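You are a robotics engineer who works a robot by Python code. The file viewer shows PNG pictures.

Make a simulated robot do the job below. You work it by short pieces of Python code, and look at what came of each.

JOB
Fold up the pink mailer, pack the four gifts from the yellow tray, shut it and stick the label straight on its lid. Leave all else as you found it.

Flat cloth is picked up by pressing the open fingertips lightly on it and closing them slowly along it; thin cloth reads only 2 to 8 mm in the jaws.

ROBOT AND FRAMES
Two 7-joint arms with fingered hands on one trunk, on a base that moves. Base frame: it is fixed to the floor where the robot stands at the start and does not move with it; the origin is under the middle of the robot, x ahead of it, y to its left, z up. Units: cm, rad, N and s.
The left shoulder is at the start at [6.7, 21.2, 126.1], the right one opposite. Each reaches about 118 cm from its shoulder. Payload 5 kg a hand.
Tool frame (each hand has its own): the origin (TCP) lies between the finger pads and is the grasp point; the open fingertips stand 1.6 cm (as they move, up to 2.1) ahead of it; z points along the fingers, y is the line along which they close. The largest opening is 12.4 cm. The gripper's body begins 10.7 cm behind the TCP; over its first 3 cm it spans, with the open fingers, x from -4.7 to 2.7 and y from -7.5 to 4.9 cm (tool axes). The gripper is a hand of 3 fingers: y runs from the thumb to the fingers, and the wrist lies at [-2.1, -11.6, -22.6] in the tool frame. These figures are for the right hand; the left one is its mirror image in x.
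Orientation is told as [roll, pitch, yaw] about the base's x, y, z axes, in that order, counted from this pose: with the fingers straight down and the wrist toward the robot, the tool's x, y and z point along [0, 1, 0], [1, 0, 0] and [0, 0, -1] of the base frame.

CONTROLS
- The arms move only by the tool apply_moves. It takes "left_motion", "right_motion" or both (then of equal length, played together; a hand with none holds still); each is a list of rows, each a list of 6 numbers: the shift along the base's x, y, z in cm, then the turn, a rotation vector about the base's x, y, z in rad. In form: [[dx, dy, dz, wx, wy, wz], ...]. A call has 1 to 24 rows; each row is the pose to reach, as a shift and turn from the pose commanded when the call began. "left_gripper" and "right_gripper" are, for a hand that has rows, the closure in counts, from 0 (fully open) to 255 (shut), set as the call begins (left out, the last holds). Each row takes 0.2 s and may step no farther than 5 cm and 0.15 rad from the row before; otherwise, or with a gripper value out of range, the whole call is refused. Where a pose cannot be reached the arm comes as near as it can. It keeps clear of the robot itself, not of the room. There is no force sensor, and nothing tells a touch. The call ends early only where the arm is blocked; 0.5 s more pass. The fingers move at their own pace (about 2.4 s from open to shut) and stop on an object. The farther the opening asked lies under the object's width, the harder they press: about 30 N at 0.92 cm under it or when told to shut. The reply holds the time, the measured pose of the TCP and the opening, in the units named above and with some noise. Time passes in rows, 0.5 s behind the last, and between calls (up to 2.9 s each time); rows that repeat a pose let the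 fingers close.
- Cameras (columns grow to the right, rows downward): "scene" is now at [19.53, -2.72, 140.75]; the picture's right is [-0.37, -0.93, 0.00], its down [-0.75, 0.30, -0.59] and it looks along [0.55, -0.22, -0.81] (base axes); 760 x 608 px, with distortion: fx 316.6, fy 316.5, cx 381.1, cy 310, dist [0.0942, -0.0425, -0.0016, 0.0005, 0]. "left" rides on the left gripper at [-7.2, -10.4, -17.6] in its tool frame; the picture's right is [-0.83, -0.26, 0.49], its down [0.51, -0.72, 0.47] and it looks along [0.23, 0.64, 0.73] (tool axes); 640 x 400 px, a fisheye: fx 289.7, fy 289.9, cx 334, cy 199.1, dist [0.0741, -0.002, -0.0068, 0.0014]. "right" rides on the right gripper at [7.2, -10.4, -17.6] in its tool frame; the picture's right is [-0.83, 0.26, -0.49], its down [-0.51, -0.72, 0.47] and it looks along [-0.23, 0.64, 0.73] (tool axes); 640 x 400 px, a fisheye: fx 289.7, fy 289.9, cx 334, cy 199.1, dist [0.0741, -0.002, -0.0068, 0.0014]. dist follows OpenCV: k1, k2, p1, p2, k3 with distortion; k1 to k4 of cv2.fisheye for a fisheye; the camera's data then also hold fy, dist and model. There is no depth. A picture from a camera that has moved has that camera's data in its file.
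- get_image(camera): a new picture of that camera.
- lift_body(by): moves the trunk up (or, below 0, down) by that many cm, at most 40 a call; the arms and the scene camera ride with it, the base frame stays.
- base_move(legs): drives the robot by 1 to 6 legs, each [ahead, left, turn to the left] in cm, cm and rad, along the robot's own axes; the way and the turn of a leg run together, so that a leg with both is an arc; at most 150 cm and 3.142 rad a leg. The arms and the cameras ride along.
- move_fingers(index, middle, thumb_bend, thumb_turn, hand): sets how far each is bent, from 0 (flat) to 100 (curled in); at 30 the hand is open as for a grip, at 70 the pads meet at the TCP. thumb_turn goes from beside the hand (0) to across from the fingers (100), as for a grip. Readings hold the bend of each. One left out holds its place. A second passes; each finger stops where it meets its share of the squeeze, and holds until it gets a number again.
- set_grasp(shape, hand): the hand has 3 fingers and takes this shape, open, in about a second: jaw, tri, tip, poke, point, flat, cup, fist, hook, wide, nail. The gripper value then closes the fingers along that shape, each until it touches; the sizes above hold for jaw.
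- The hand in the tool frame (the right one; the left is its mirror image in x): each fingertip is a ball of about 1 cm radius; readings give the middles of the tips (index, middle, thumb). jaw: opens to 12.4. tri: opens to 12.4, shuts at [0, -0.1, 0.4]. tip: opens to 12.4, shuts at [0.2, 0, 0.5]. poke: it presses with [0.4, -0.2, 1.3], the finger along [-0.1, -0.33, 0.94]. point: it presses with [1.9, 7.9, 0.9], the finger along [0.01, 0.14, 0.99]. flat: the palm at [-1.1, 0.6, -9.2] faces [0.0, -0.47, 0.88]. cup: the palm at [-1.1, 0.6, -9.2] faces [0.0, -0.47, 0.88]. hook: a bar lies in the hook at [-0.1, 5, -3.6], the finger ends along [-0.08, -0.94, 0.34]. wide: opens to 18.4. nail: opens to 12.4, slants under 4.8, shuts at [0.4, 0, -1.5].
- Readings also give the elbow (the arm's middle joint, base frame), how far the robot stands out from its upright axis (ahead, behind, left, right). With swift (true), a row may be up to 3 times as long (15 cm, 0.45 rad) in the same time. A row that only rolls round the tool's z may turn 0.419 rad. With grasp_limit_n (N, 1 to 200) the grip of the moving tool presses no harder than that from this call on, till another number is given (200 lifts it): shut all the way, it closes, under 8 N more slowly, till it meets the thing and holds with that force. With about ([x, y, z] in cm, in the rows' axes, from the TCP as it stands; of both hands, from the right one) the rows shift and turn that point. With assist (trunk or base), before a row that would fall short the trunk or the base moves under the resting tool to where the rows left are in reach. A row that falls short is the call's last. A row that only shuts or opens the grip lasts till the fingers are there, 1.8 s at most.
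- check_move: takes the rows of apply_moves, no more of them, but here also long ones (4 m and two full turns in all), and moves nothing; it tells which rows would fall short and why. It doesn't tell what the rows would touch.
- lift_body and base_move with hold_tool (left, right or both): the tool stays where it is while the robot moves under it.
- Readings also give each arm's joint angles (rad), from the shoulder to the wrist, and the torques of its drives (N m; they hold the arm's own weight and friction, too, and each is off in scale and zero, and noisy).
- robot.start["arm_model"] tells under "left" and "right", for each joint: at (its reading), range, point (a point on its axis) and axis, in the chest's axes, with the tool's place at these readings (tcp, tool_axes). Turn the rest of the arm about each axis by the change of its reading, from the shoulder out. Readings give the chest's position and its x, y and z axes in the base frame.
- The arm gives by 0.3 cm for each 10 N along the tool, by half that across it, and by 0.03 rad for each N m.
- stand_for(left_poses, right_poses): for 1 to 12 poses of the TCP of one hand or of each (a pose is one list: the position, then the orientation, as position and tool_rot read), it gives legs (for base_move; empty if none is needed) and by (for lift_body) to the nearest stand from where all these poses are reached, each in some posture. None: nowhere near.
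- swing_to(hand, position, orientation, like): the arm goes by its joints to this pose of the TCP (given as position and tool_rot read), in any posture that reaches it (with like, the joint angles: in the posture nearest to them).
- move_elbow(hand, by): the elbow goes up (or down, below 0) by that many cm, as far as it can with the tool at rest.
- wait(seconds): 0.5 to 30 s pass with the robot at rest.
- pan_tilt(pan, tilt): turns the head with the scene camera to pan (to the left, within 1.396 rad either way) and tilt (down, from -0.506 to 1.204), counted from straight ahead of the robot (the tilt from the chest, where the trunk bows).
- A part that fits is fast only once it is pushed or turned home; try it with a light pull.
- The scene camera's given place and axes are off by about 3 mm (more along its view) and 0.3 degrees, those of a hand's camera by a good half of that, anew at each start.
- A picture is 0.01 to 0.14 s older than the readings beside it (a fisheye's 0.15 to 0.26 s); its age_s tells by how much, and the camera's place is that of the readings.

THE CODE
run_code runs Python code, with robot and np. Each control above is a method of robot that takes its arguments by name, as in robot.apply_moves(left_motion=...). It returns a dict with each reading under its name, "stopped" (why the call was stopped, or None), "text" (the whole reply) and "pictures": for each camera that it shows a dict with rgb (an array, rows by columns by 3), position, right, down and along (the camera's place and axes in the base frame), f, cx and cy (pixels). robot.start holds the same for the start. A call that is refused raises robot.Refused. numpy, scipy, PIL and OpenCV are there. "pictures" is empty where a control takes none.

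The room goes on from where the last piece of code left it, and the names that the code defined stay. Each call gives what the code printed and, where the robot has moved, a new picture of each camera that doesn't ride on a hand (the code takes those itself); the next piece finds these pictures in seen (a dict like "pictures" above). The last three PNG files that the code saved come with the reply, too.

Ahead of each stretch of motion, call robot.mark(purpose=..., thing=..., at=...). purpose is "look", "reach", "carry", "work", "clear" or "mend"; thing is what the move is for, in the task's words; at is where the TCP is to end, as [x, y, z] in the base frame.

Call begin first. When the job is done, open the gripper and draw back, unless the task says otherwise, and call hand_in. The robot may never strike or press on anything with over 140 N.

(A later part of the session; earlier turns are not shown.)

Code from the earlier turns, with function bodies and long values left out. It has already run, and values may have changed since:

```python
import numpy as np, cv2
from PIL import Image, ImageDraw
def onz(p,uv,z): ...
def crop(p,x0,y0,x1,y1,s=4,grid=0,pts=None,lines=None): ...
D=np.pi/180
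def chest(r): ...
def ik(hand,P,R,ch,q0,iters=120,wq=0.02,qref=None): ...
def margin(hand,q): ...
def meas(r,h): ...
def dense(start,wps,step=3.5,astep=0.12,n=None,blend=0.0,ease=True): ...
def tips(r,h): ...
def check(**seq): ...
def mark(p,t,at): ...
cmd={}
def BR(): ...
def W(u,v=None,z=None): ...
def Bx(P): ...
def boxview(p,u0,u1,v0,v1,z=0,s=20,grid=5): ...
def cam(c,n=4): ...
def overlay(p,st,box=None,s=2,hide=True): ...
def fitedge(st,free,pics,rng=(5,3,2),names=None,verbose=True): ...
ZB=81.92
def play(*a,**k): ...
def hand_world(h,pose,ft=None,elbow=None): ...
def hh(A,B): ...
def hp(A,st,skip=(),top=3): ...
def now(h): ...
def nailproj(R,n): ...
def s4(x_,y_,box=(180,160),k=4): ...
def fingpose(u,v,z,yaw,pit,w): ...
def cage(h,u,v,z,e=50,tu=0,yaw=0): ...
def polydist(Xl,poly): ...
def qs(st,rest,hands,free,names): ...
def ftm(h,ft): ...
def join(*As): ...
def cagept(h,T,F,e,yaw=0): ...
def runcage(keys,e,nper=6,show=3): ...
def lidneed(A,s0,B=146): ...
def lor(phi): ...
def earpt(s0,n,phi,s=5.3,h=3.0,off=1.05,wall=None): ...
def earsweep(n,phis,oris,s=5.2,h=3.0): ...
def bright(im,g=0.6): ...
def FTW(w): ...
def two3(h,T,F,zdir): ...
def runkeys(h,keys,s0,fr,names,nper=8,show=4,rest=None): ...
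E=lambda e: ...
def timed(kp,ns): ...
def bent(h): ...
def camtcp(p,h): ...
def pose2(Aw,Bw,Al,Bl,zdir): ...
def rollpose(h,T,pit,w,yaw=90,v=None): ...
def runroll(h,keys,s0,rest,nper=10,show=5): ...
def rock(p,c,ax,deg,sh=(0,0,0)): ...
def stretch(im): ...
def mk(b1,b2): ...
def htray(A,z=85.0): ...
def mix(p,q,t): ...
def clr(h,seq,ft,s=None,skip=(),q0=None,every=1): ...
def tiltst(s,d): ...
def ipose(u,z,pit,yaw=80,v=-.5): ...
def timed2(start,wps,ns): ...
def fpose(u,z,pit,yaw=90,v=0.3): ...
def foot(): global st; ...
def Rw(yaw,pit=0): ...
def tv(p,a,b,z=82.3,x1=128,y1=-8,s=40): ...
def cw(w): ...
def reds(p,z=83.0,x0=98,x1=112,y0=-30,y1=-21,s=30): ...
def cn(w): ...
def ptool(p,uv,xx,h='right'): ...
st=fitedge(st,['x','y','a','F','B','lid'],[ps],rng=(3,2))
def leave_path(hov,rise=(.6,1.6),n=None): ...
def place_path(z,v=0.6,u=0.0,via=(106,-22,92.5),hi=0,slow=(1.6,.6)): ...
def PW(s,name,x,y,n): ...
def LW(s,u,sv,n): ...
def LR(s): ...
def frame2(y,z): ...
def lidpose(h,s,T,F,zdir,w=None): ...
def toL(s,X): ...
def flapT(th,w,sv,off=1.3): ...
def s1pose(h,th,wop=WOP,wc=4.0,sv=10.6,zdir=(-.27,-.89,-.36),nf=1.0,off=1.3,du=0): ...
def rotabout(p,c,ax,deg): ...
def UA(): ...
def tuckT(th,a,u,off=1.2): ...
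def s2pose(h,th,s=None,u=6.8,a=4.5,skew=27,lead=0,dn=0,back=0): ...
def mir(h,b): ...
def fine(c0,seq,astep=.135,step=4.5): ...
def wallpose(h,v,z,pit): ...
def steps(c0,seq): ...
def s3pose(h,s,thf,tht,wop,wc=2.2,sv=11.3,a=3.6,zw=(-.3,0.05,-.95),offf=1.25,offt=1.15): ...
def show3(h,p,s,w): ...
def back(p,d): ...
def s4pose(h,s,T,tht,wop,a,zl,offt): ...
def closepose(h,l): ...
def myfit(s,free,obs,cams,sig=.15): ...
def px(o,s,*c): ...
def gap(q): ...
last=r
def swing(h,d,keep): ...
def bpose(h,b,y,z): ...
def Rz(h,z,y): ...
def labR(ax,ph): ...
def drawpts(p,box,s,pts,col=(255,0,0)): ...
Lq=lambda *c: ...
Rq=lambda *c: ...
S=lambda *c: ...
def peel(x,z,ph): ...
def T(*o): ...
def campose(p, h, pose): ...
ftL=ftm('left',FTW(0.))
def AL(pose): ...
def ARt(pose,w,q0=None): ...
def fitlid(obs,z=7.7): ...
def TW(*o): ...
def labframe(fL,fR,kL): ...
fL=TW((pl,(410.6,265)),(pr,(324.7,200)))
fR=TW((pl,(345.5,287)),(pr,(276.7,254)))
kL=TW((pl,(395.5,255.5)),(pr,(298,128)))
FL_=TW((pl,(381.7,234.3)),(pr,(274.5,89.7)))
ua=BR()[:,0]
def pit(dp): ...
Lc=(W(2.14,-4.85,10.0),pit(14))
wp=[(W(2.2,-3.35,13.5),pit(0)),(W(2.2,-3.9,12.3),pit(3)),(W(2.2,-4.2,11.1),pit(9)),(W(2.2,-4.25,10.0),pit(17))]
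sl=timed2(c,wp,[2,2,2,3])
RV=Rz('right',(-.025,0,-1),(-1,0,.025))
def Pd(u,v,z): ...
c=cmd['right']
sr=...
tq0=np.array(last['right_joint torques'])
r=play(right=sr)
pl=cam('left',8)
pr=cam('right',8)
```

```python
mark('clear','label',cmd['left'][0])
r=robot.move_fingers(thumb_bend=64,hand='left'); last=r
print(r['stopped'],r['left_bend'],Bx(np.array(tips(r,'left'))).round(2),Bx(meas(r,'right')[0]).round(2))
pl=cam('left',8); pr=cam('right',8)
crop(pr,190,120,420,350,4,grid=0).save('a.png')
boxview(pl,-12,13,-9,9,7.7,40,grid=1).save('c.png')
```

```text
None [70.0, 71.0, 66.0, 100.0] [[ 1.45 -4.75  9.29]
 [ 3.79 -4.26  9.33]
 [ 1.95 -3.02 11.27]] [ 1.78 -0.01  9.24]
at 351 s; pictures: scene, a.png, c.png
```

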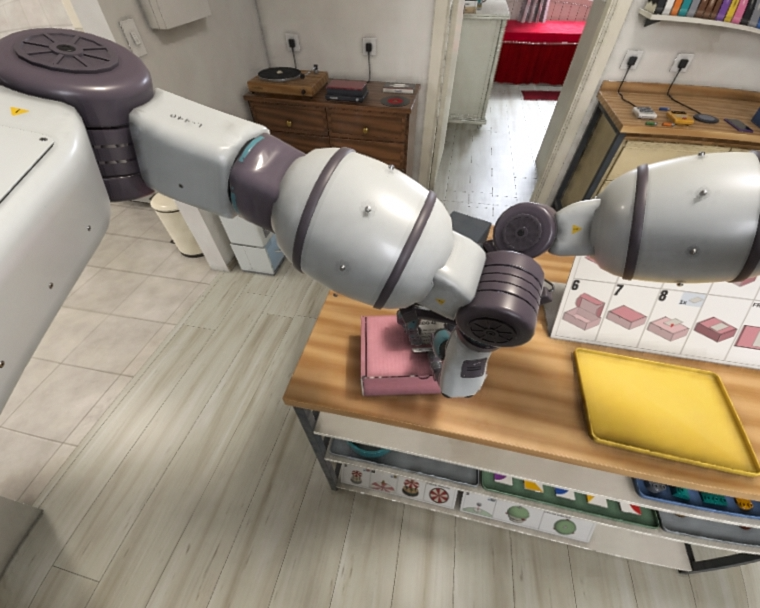

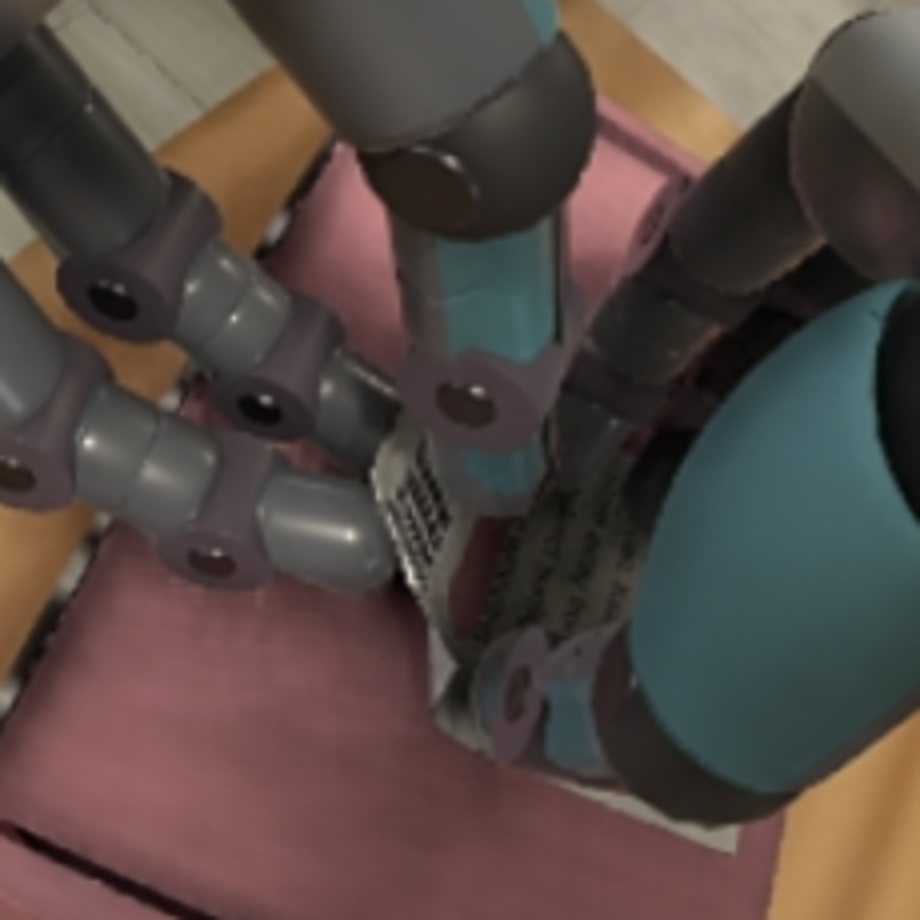

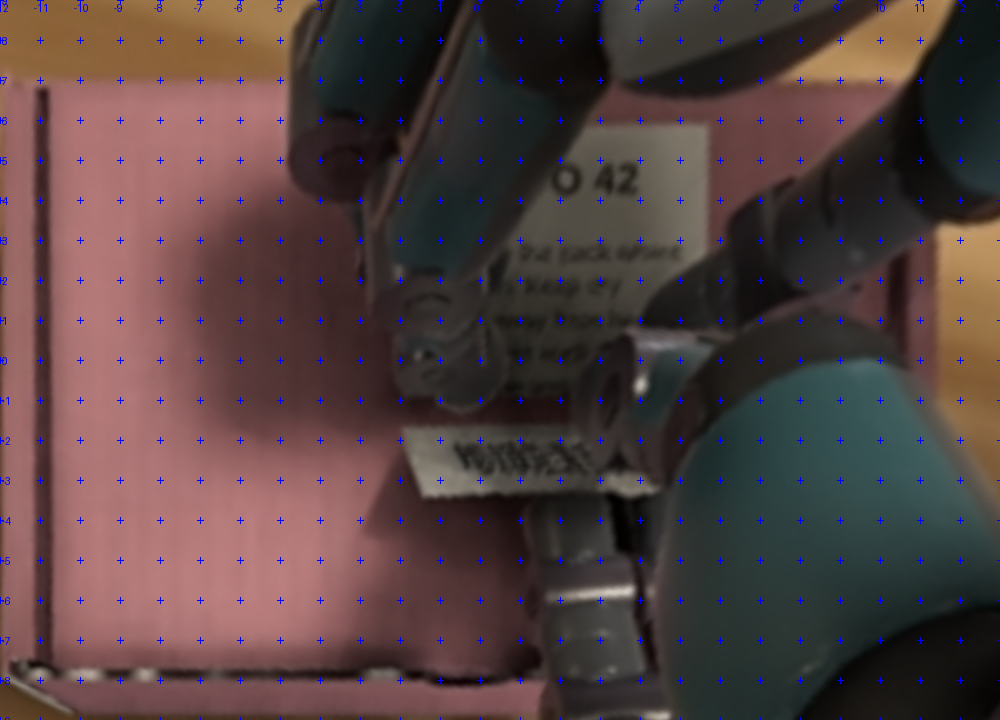

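```python
c=cmd['left']; b0=Bx(c[0])
sl=timed2(c,[(W(b0+[0,-1.0,0]),c[1]),(W(b0+[0,-2.6,0]),c[1])],[3,3])
mark('clear','label',sl[-1][0])
r=play(left=sl)
print(r['left_bend'],Bx(np.array(tips(r,'left'))).round(2),Bx(meas(r,'right')[0]).round(2))
pl=cam('left',8); pr=cam('right',8)
crop(pr,170,120,420,370,4,grid=0).save('a.png')
boxview(pr,-12,13,-9,9,7.7,40,grid=1).save('b.png')
boxview(pl,-12,13,-9,9,7.7,40,grid=1).save('c.png')
```

```text
left P [ 66.61 -25.98  91.95] rpy [  3.6  48.5 -65.2] err [-0.04 -0.25  0.03] [-0.1 -0.2 -0.1] w 1.39 elb [ 30. -30. 130.] marg 0.38
[70.0, 71.0, 65.0, 100.0] [[ 1.35 -7.25  9.25]
 [ 3.6  -7.01  9.45]
 [ 1.89 -5.46 11.25]] [ 1.73 -0.36  9.17]
at 353 s; pictures: scene, a.png, b.png, c.png
```

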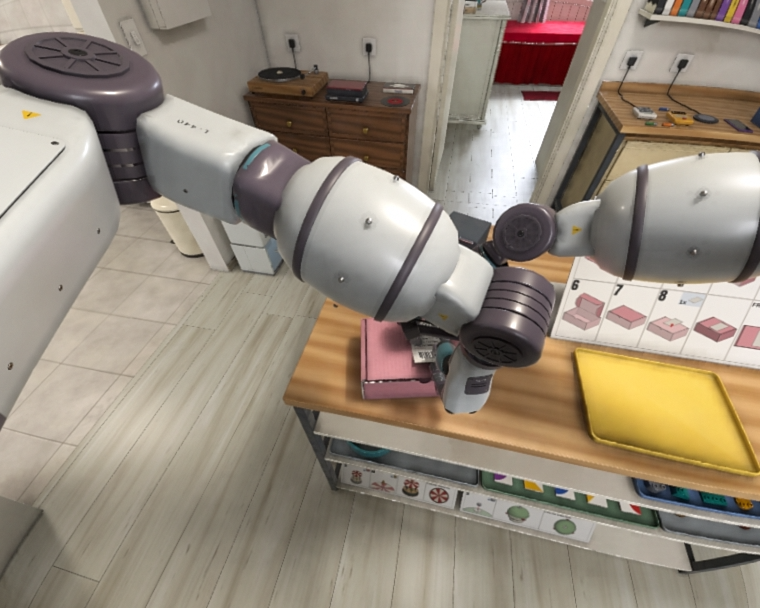

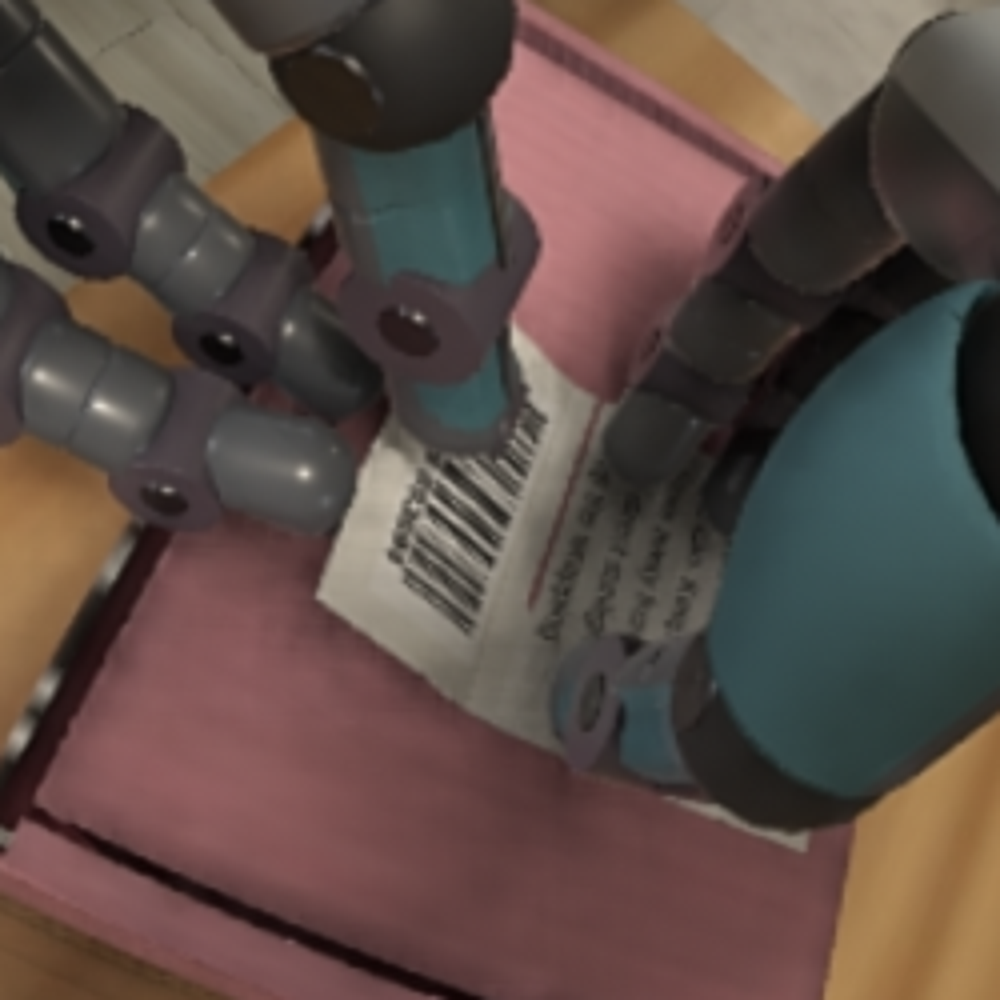

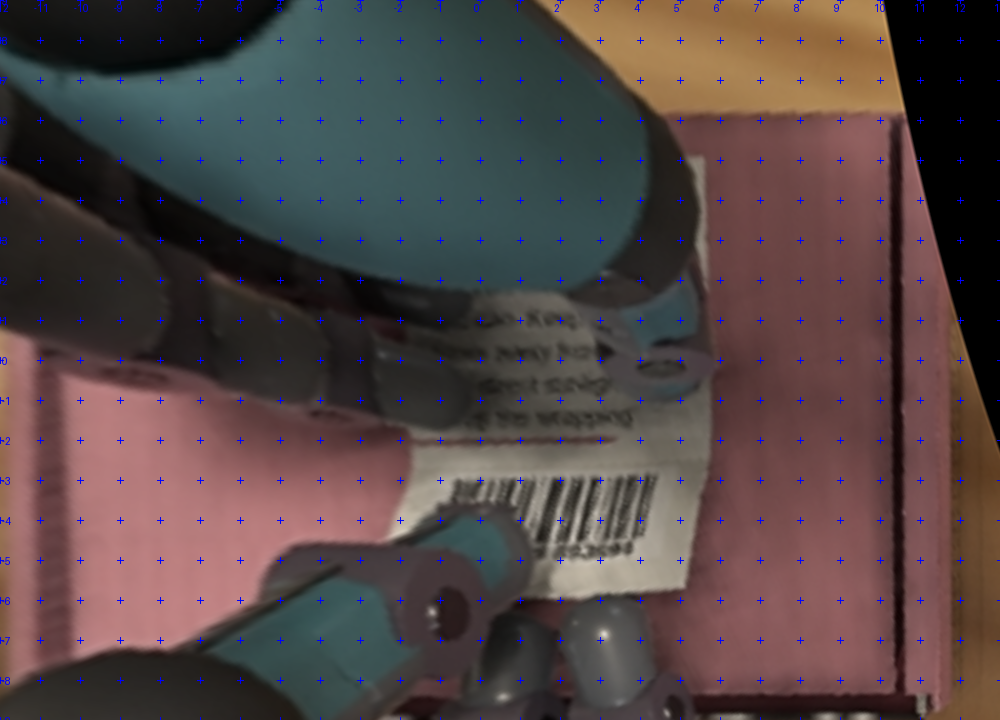

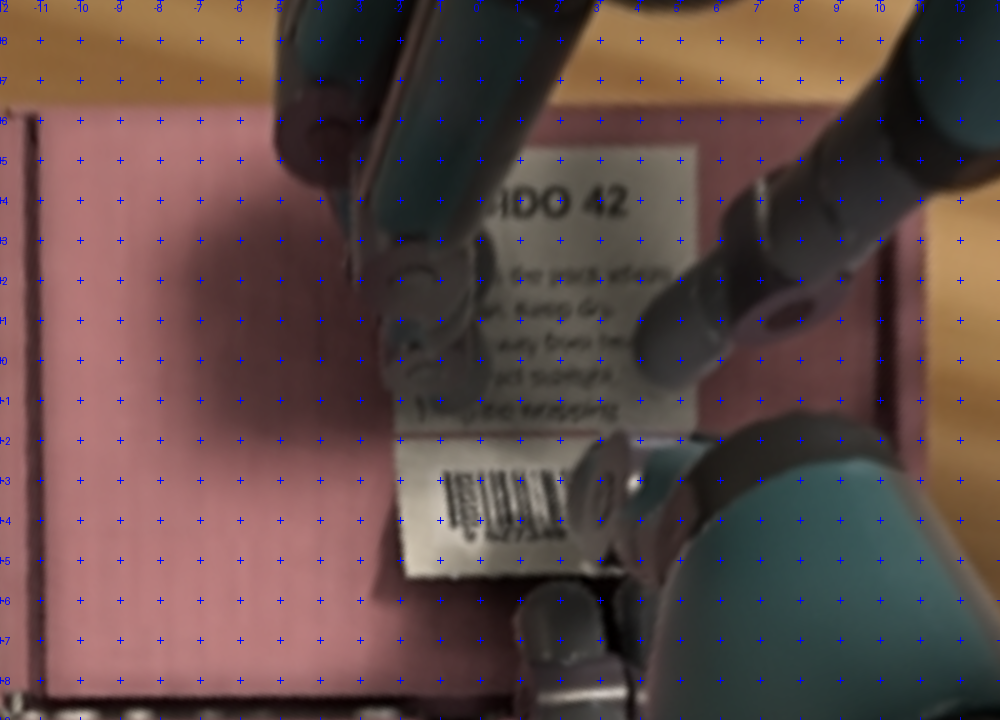

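```python
c=cmd['left']; b0=Bx(c[0])
ftO=ftm('left',FTW(12.4)); ft1=ftm('left',FTW(1.4))
Rq=ARt(Pd(1.85,-4.3,8.5),3.2)[0]
def ALf(pose,ft,q0):
    q,e,pts=ik('left',pose[0],pose[1],chest(last),q0)
    return hand_world('left',pose,ft,elbow=pts[3]),q,e
def blocked(A,targets):
    # distance of the hand/arm capsules from the scene camera's sight lines
    return None
for b,ph,yw in [((-14,-6,20),50,0),((-18,-3,20),55,0),((-20,0,20),55,-15),((-22,-2,20),60,-25),((-20,2,22),60,-30),((-24,2,20),55,-40),((-20,-4,18),65,-10)]:
    ax=BR()@np.array([-np.sin(yw*D),np.cos(yw*D),0]); Pz=(W(*b),labR(ax,ph))
    seq=dense(c,[(W(b0+[-.5,-2.5,1.2]),c[1]),(W(-7,-10,15),mix(c,Pz,.4)[1]),Pz],blend=2)
    q=np.array(last['left_joint angles']); mm=9; hm=99
    for p_ in seq:
        A,q,e=ALf(p_,ft1,q); mm=min(mm,margin('left',q).min()); hm=min(hm,hh(A,now('right'))[0])
    A,q,e=ALf(Pz,ftO,q)
    print(b,ph,yw,len(seq),'minm',round(mm,2),'endm',margin('left',q).min().round(2),int(margin('left',q).argmin()),'hh path',hm,'hh end',hh(A,Rq),hp(A,st,top=1))
```

```text
(-14, -6, 20) 50 0 8 minm 0.16 endm 0.18 3 hh path 4.2 hh end (9.7, 'middle', 'index') [(7.5, 'middle', 'oL')]
(-18, -3, 20) 55 0 9 minm 0.18 endm 0.26 3 hh path 4.1 hh end (12.6, 'middle', 'index') [(8.4, 'middle', 'oL')]
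(-20, 0, 20) 55 -15 10 minm 0.17 endm 0.3 3 hh path 4.1 hh end (15.5, 'middle', 'middle') [(10.5, 'middle', 'brL')]
(-22, -2, 20) 60 -25 11 minm 0.18 endm 0.29 3 hh path 4.0 hh end (16.7, 'thumb', 'middle') [(13.2, 'middle', 'oL')]
(-20, 2, 22) 60 -30 11 minm 0.18 endm 0.4 3 hh path 4.0 hh end (16.7, 'thumb', 'palm') [(13.5, 'middle', 'brL')]
(-24, 2, 20) 55 -40 12 minm 0.15 endm 0.32 3 hh path 4.0 hh end (18.7, 'thumb', 'palm') [(15.7, 'middle', 'brL')]
(-20, -4, 18) 65 -10 10 minm 0.21 endm 0.32 3 hh path 4.0 hh end (15.4, 'thumb', 'middle') [(10.0, 'middle', 'oL')]
at 353 s; pictures: none, as the robot has not moved
```

```python
ax=BR()@np.array([-np.sin(-25*D),np.cos(-25*D),0]); Pz=(W(-20,0,21),labR(ax,58))
P1=(W(b0+[-.3,-2.4,.9]),c[1])
sl=timed2(c,[P1],[2])+dense(P1,[(W(-7,-10,15),mix(c,Pz,.4)[1]),Pz],blend=3,n=9)
cr=cmd['right']
sr=timed2(cr,[cr,Pd(1.8,-.2,10.2),Pd(1.8,-1.2,11.0),Pd(1.8,-3.9,11.0)],[4,2,2,3])
q=np.array(last['left_joint angles']); o=[]
for a_,b_ in zip(sl,sr):
    A,q,e=ALf(a_,ft1,q); o.append((hh(A,ARt(b_,3.2)[0])[0],hp(A,st,top=1)[0][0],round(float(margin('left',q).min()),2)))
print(o,steps(c,sl),check(left=sl,right=sr)['text'][:40])
mark('clear','label',Pz[0])
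r=play(left=sl,right=sr)
pl=cam('left',8); pr=cam('right',8); ps=cam('scene',8)
crop(pr,170,120,420,370,4,grid=0).save('a.png')
boxview(ps,-13,14,-11,9,7.7,40,grid=1).save('b.png')
boxview(pl,-13,14,-11,9,7.7,40,grid=1).save('c.png')
```

```text
every row is in reach
left fingertips at the last pose, as now bent (base frame): [[42.6, -24.8, 102.2], [44.9, -25.2, 102.3], [43.9, -22.8, 103.7]]
right fingertips at the last pose, as now bent (base frame): [[63.3, -24.5, 92.6], [62.6, -22.1, 92.6], [68.3, -22.3, 92.6]]
[(4.3, 1.0, 0.35), (5.2, 2.1, 0.33), (4.7, 2.6, 0.3), (4.5, 4.0, 0.24), (5.3, 5.3, 0.19), (6.2, 6.2, 0.18), (7.2, 7.1, 0.19), (8.8, 8.3, 0.22), (11.1, 10.2, 0.26), (13.4, 12.3, 0.31), (14.5, 13.3, 0.33)] [3.57 0.1 ] every row is in reach
left fingertips at
left P [ 43.58 -24.46 103.02] rpy [  -0.1   32.  -101.1] err [ 0.12 -0.09  0.1 ] [-0.   0.1  0.1] w 1.39 elb [  7. -48. 136.] marg 0.32
right P [ 65.55 -23.04  93.03] rpy [  -0.1   -1.4 -166.5] err [-0.01 -0.08  0.11] [ 0.1  0.  -0.3] w 3.08 elb [116. -31. 130.] marg 0.39
at 356 s; pictures: scene, a.png, b.png, c.png
```

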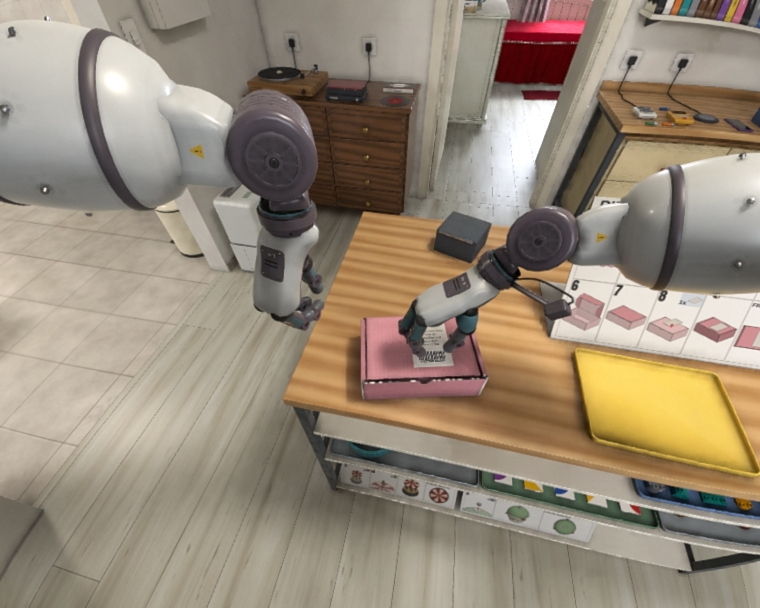

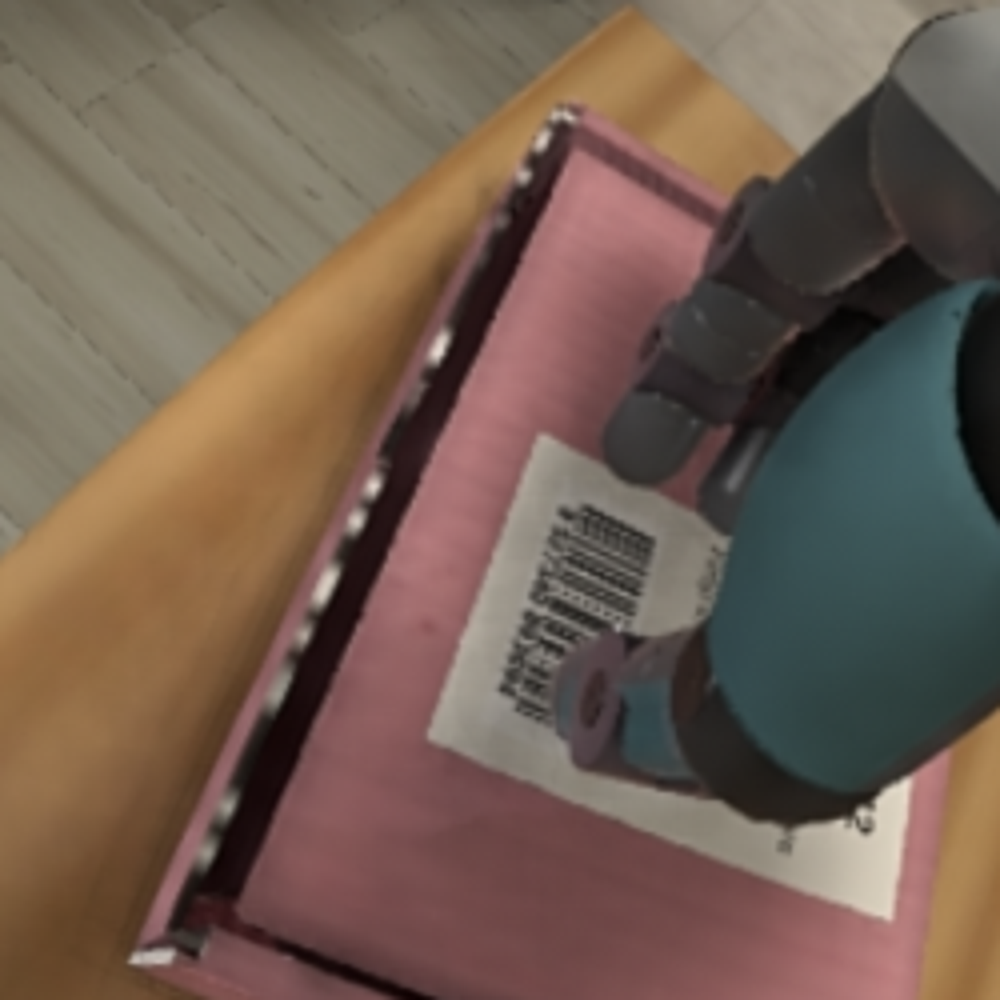

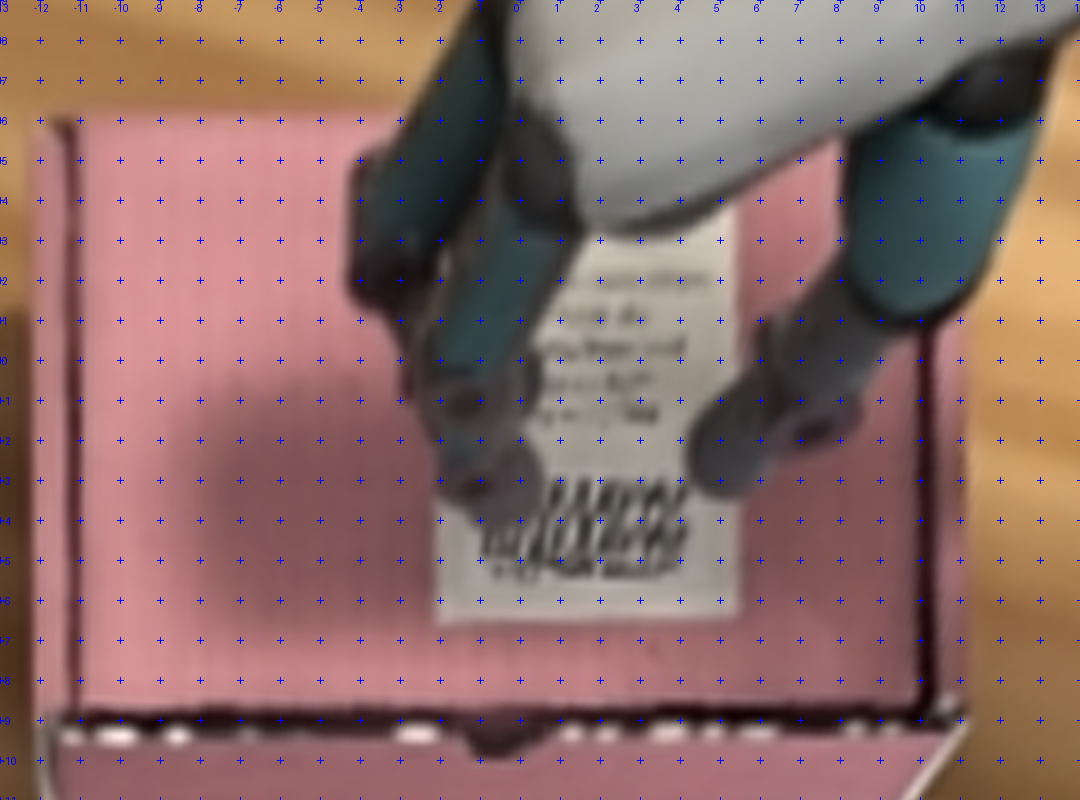

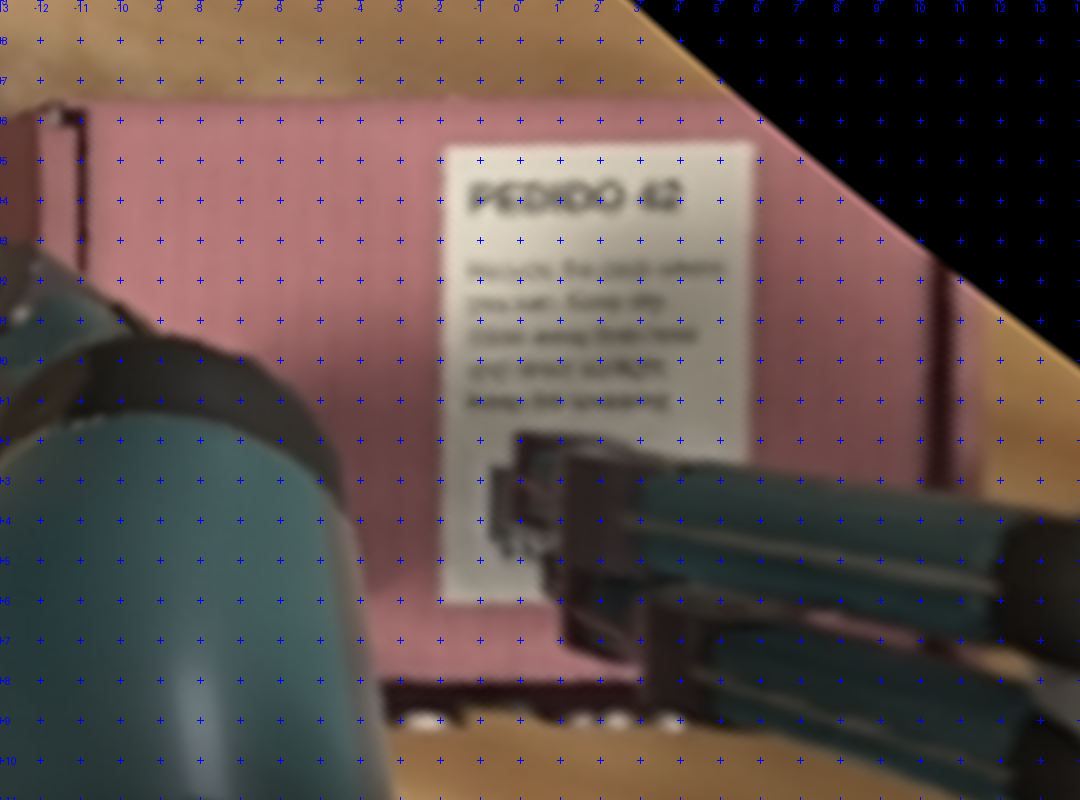

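```python
crop(ps,345,295,505,415,7,grid=0).save('a.png')
Image.fromarray(np.uint8(pr['rgb'])).resize((1280,800),Image.BICUBIC).save('b.png')
Image.fromarray(np.uint8(pl['rgb'])).resize((1280,800),Image.BICUBIC).save('c.png')
```

```text
at 356 s; pictures: a.png, b.png, c.png
```

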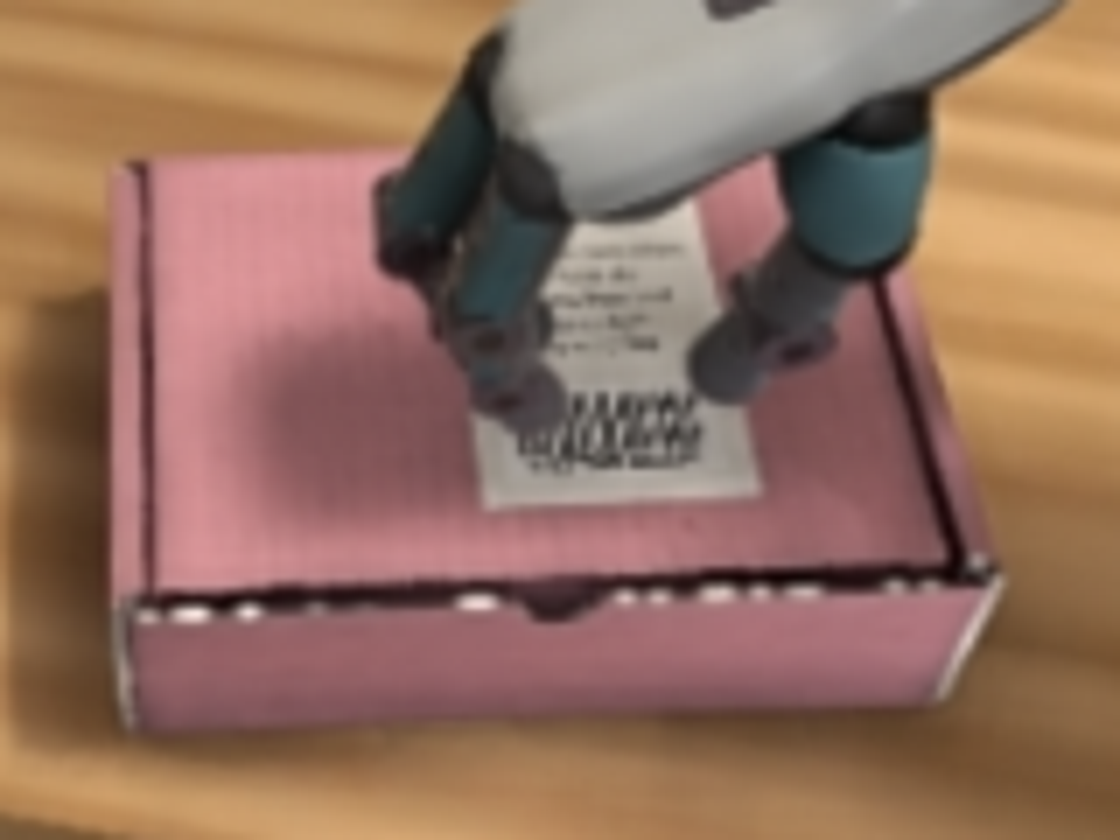

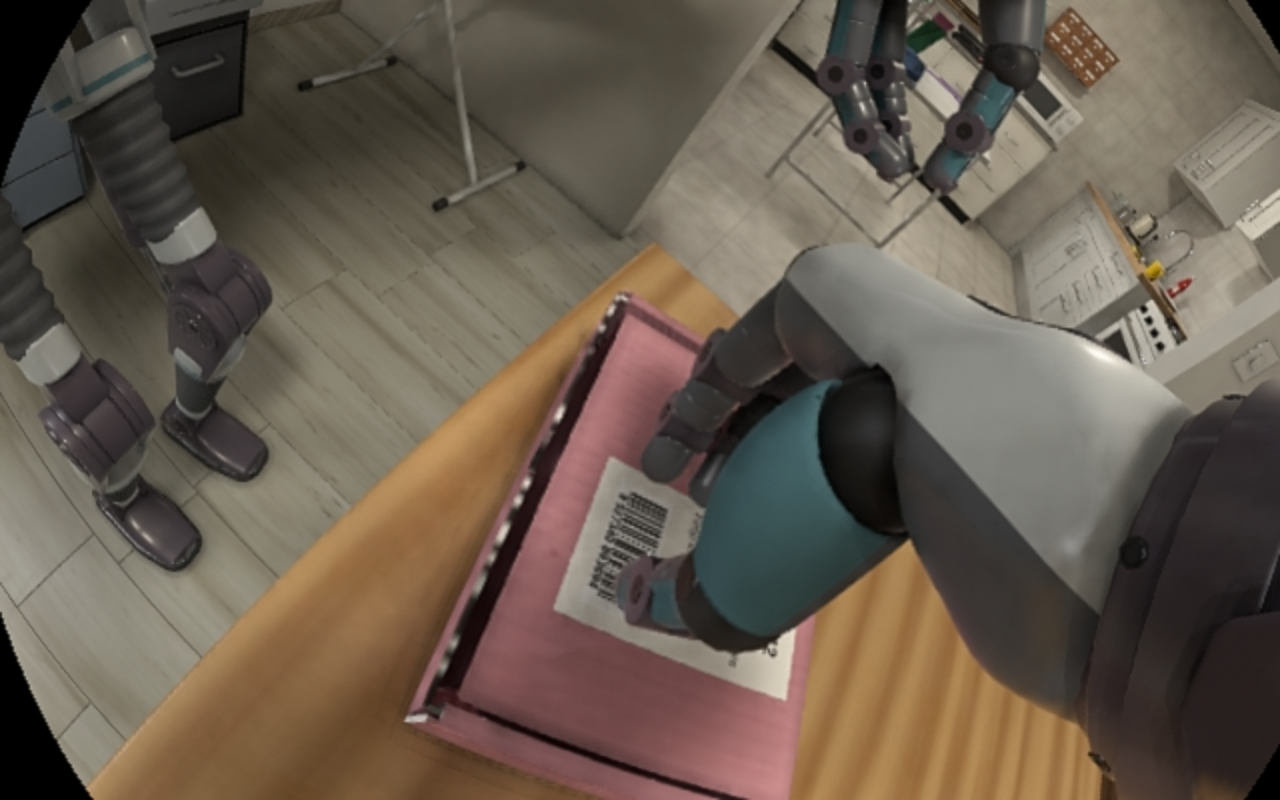

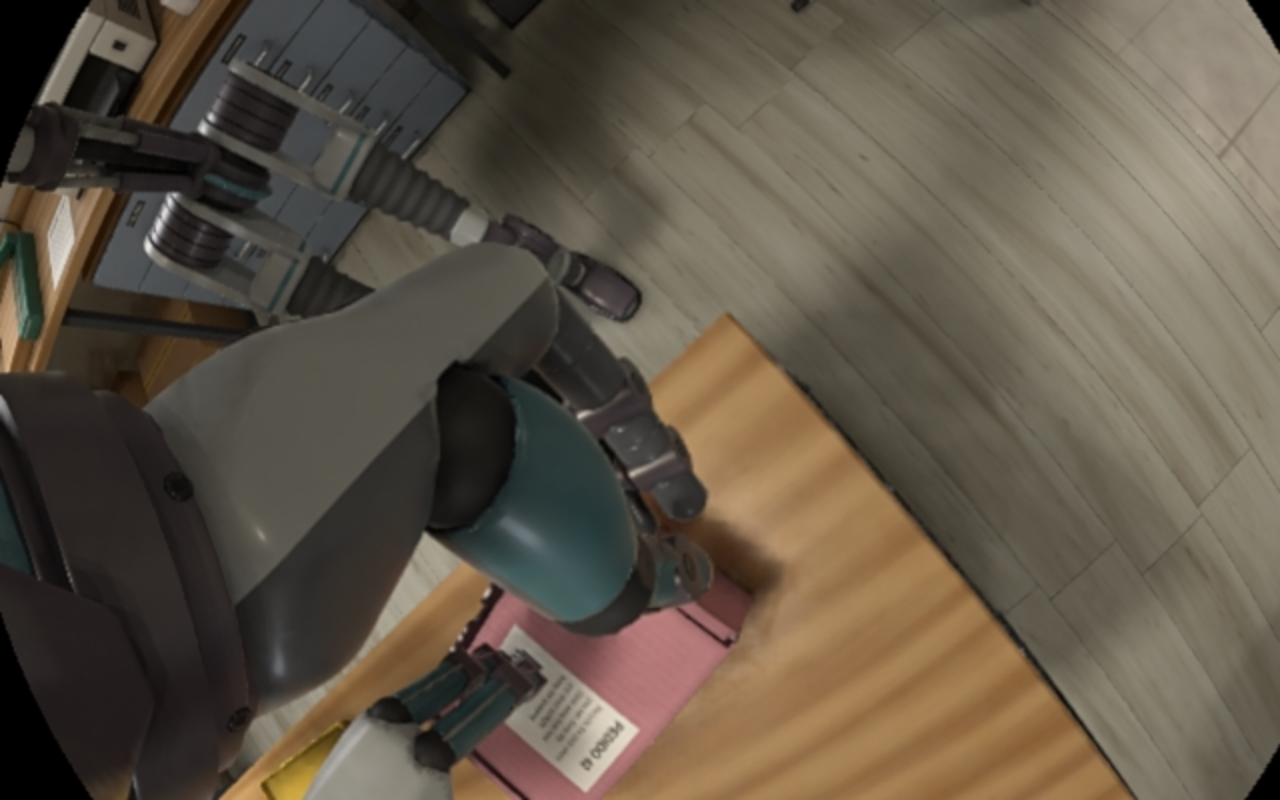

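```python
for uv in [(304.7,228),(276.4,304.6),(393,349.6),(228.5,349.5),(314,156.5)]: print(Bx(onz(pr,uv,ZB+7.7)).round(2))
cr=cmd['right']; zp=8.6
wp=[Pd(1.8,-4.3,9.5),Pd(1.8,-4.3,zp),Pd(1.8,-4.3,zp),Pd(1.8,-4.3,9.7),Pd(3.1,-3.5,10.2),Pd(4.35,-2.7,9.7),Pd(4.35,-2.7,zp),Pd(4.35,-2.7,zp),Pd(4.35,-2.7,9.7),Pd(4.35,-.3,10.2),Pd(4.35,2.1,9.7),Pd(4.35,2.1,zp),Pd(4.35,2.1,zp)]
sr=timed2(cr,wp,[1,2,2,1,1,1,2,2,1,1,1,2,1])
print(len(sr),steps(cr,sr),check(right=sr)['text'][:30])
# left hand: straddling pose for the squeeze
def FTwide(w):
    z=np.interp(w,[12.4,18.4],[.45,-1.9]); return [[.9,w/2+1,z],[-1.6,w/2+1,z],[0,-w/2-1,z]]
for ph,tl,b in [(90,0,(-5,-1.2,5.3)),(90,0,(-1,-1.2,5.3)),(85,0,(-5,-1.2,5.3)),(90,15,(-6,-1.2,5.3))]:
    R_=labR(BR()[:,1],ph); R_=rotabout((W(*b),R_),W(*b),BR()[:,1],-tl)[1]
    seq=dense(cmd['left'],[(W(b[0],b[1],13),R_),(W(*b),R_)],blend=2)
    q=np.array(last['left_joint angles']); mm=9
    for p_ in seq:
        A,q,e=ALf(p_,ftm('left',FTwide(18.4)),q); mm=min(mm,margin('left',q).min())
    print(ph,tl,b,len(seq),round(mm,2),margin('left',q).round(2),round(e,2),(BR().T@R_)[:,2].round(2))
```

```text
[-1.49 -6.19  7.7 ]
[ 5.98 -6.05  7.7 ]
[5.59 5.46 7.7 ]
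[10.47 -8.06  7.7 ]
[-10.13  -8.2    7.7 ]
every row is in reach
right fingertips at the last pose, as now bent (base frame): [[64.4, -18.0, 90.2], [63.7, -15.6, 90.2], [69.2, -15.9, 90.1]]
18 [2.45 0.  ] every row is in reach
right fi
90 0 (-5, -1.2, 5.3) 10 0.35 [0.97 0.75 0.66 0.89 1.89 0.56 1.83] 0.0 [-0.  0. -1.]
90 0 (-1, -1.2, 5.3) 10 0.35 [0.98 0.68 0.68 0.95 1.9  0.56 1.81] 0.0 [-0.  0. -1.]
85 0 (-5, -1.2, 5.3) 9 0.35 [0.95 0.77 0.66 0.83 1.81 0.62 1.77] 0.0 [ 0.    0.09 -1.  ]
90 15 (-6, -1.2, 5.3) 10 0.35 [1.02 0.9  0.72 0.81 1.91 0.68 2.02] 0.0 [ 0.26  0.   -0.97]
at 356 s; pictures: scene
```

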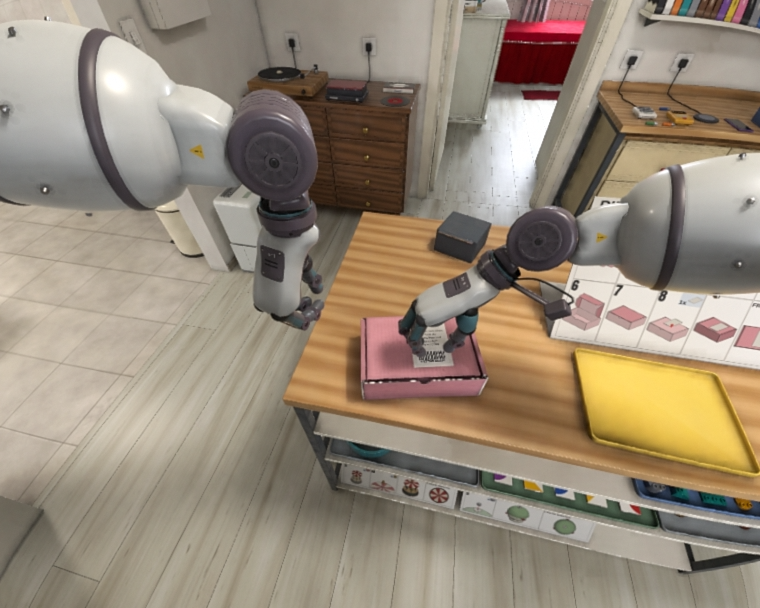

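```python
Rout=(W(17,1,18),RV)
sr2=sr+timed2(sr[-1],[Pd(4.4,2.1,10.2)],[1])+dense(Pd(4.4,2.1,10.2),[Pd(6.5,2,13.5),Rout],blend=2,n=5)
print(len(sr2),steps(cr,sr2)); clr('right',sr2[-2:],ftm('right',FTW(3.2)))
mark('work','label',sr[-1][0])
r=play(right=sr)
print(Bx(np.array(tips(r,'right'))).round(2),np.round(r['right_joint torques'],1))
mark('clear','label',Rout[0])
r=play(right=sr2[len(sr):])
pl=cam('left',8); pr=cam('right',8); ps=cam('scene',8)
crop(ps,345,295,505,415,7,grid=0).save('a.png')
boxview(pr,-13,14,-11,9,7.7,40,grid=1).save('b.png')
boxview(pl,-13,14,-11,9,7.7,40,grid=1).save('c.png')
```

```text
24 [3.62 0.  ]
0 [14.9  1.2 17.1] ik 0.0 m 0.56 3 [(8.3, 'index', 'brR'), (8.3, 'index', 'iR')] tab (15.7, 'thumb') tray (19.7, 'thumb') brd (16.0, 'wrist')
1 [17.  1. 18.] ik 0.0 m 0.57 3 [(9.5, 'index', 'brR'), (9.5, 'index', 'oR')] tab (16.6, 'thumb') tray (18.8, 'thumb') brd (15.6, 'thumb')
right P [ 66.6  -16.48  91.14] rpy [  -0.1   -1.  -166.4] err [-0.    0.04  0.62] [ 0.2 -0.4 -0.3] w 3.2 elb [115. -29. 128.] marg 0.56
[[1.84 1.19 8.76]
 [1.8  3.77 8.81]
 [7.01 2.24 8.87]] [38.6 -2.2  9.9  0.2  0.1 -0.  -0.2]
right P [ 79.25 -14.85  99.75] rpy [   0.1   -1.6 -166.4] err [ 0.1  -0.28 -0.17] [-0.1  0.2 -0.2] w 3.1 elb [124. -38. 130.] marg 0.57
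at 362 s; pictures: scene, a.png, b.png, c.png
```

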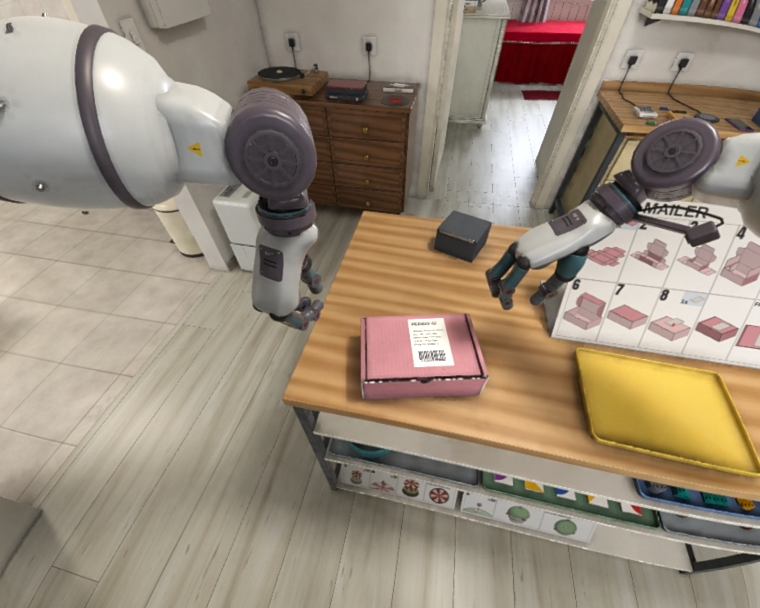

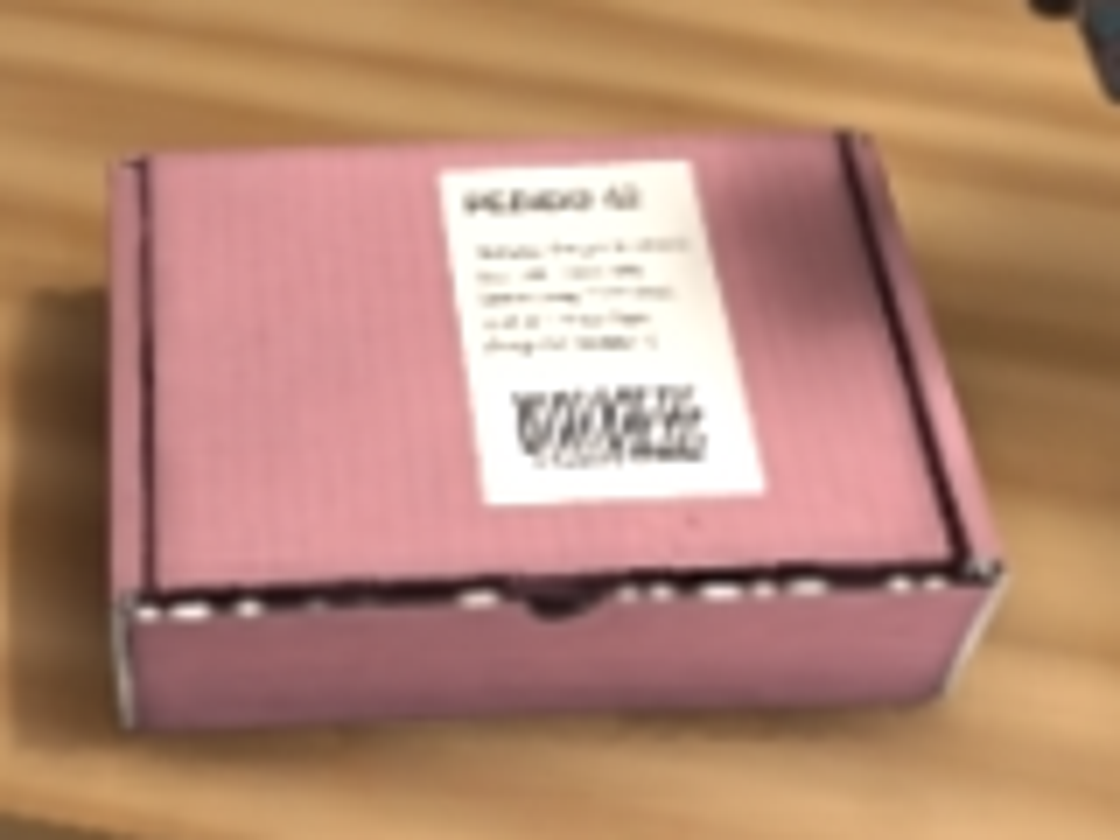

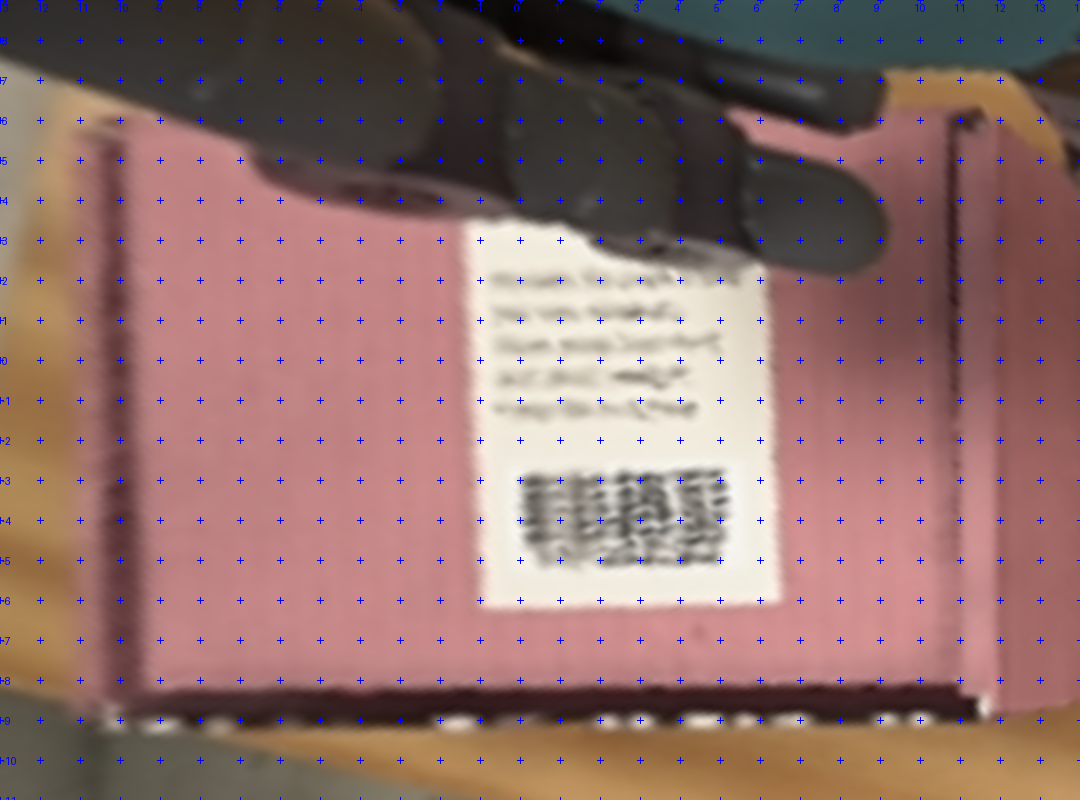

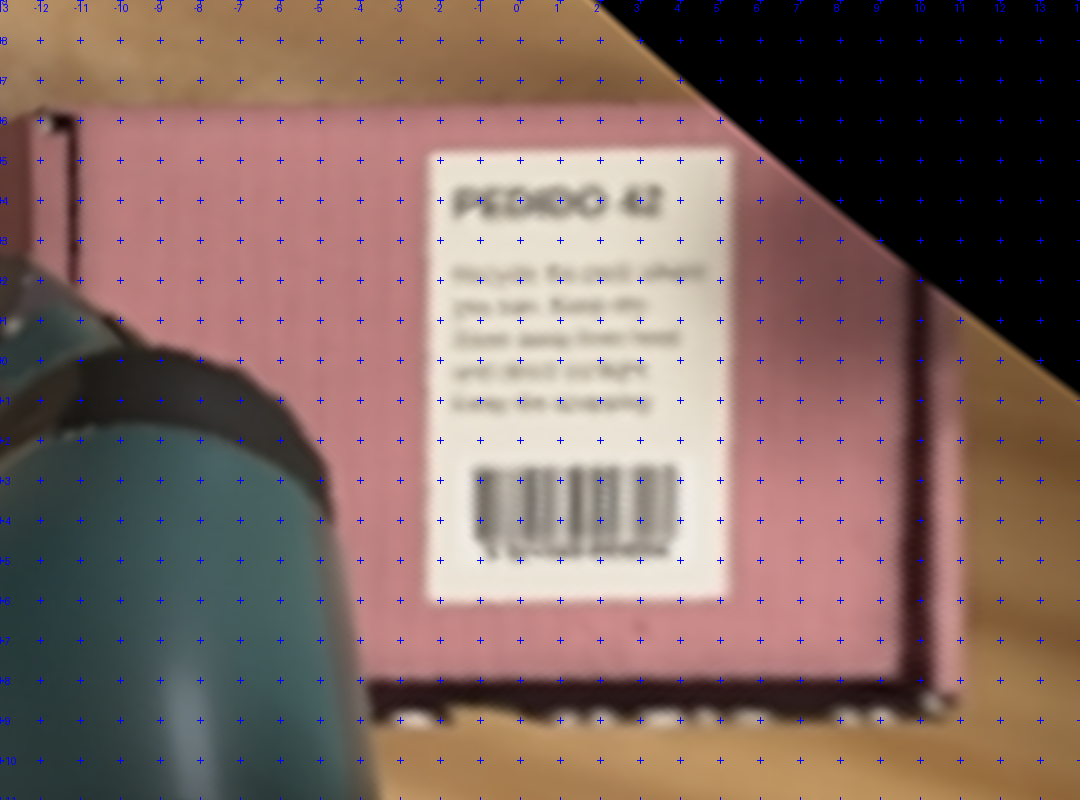

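```python
s2=dict(st); s2['x'],s2['y']=W(-.4,-1.1,0)[:2]; s2['F']=86; s2['B']=88
o=fitedge(s2,['x','y','a','F','B','lid'],[ps])
s2=o[0] if isinstance(o,tuple) else o
print({k:round(float(s2[k]),2) for k in ('x','y','a','F','B','lid')})
overlay(ps,s2,(345,295,505,415),7).save('a.png')
mark('reach','pink mailer',W(-5,-1.35,5.5))
r=robot.set_grasp(shape='wide',hand='left'); last=r
P,R_=meas(r,'left'); print(r['left_gripper_width'],r['left_bend'],((np.array(tips(r,'left'))-P)@R_).round(2))
```

```text
x=62.70(0.02) y=-20.99(0.02) a=14.01(0.12) F=89.30(0.37) B=87.76(0.31) lid=94.66(0.62) | n 424 med 0.39
{'x': 62.7, 'y': -20.99, 'a': 14.01, 'F': 89.3, 'B': 87.76, 'lid': 94.66}
17.61 [18.0, 18.0, 2.0, 100.0] [[ -0.75   9.64  -1.6 ]
 [  1.65   9.75  -1.53]
 [  0.07 -10.07  -1.78]]
at 363 s; pictures: scene, a.png
```

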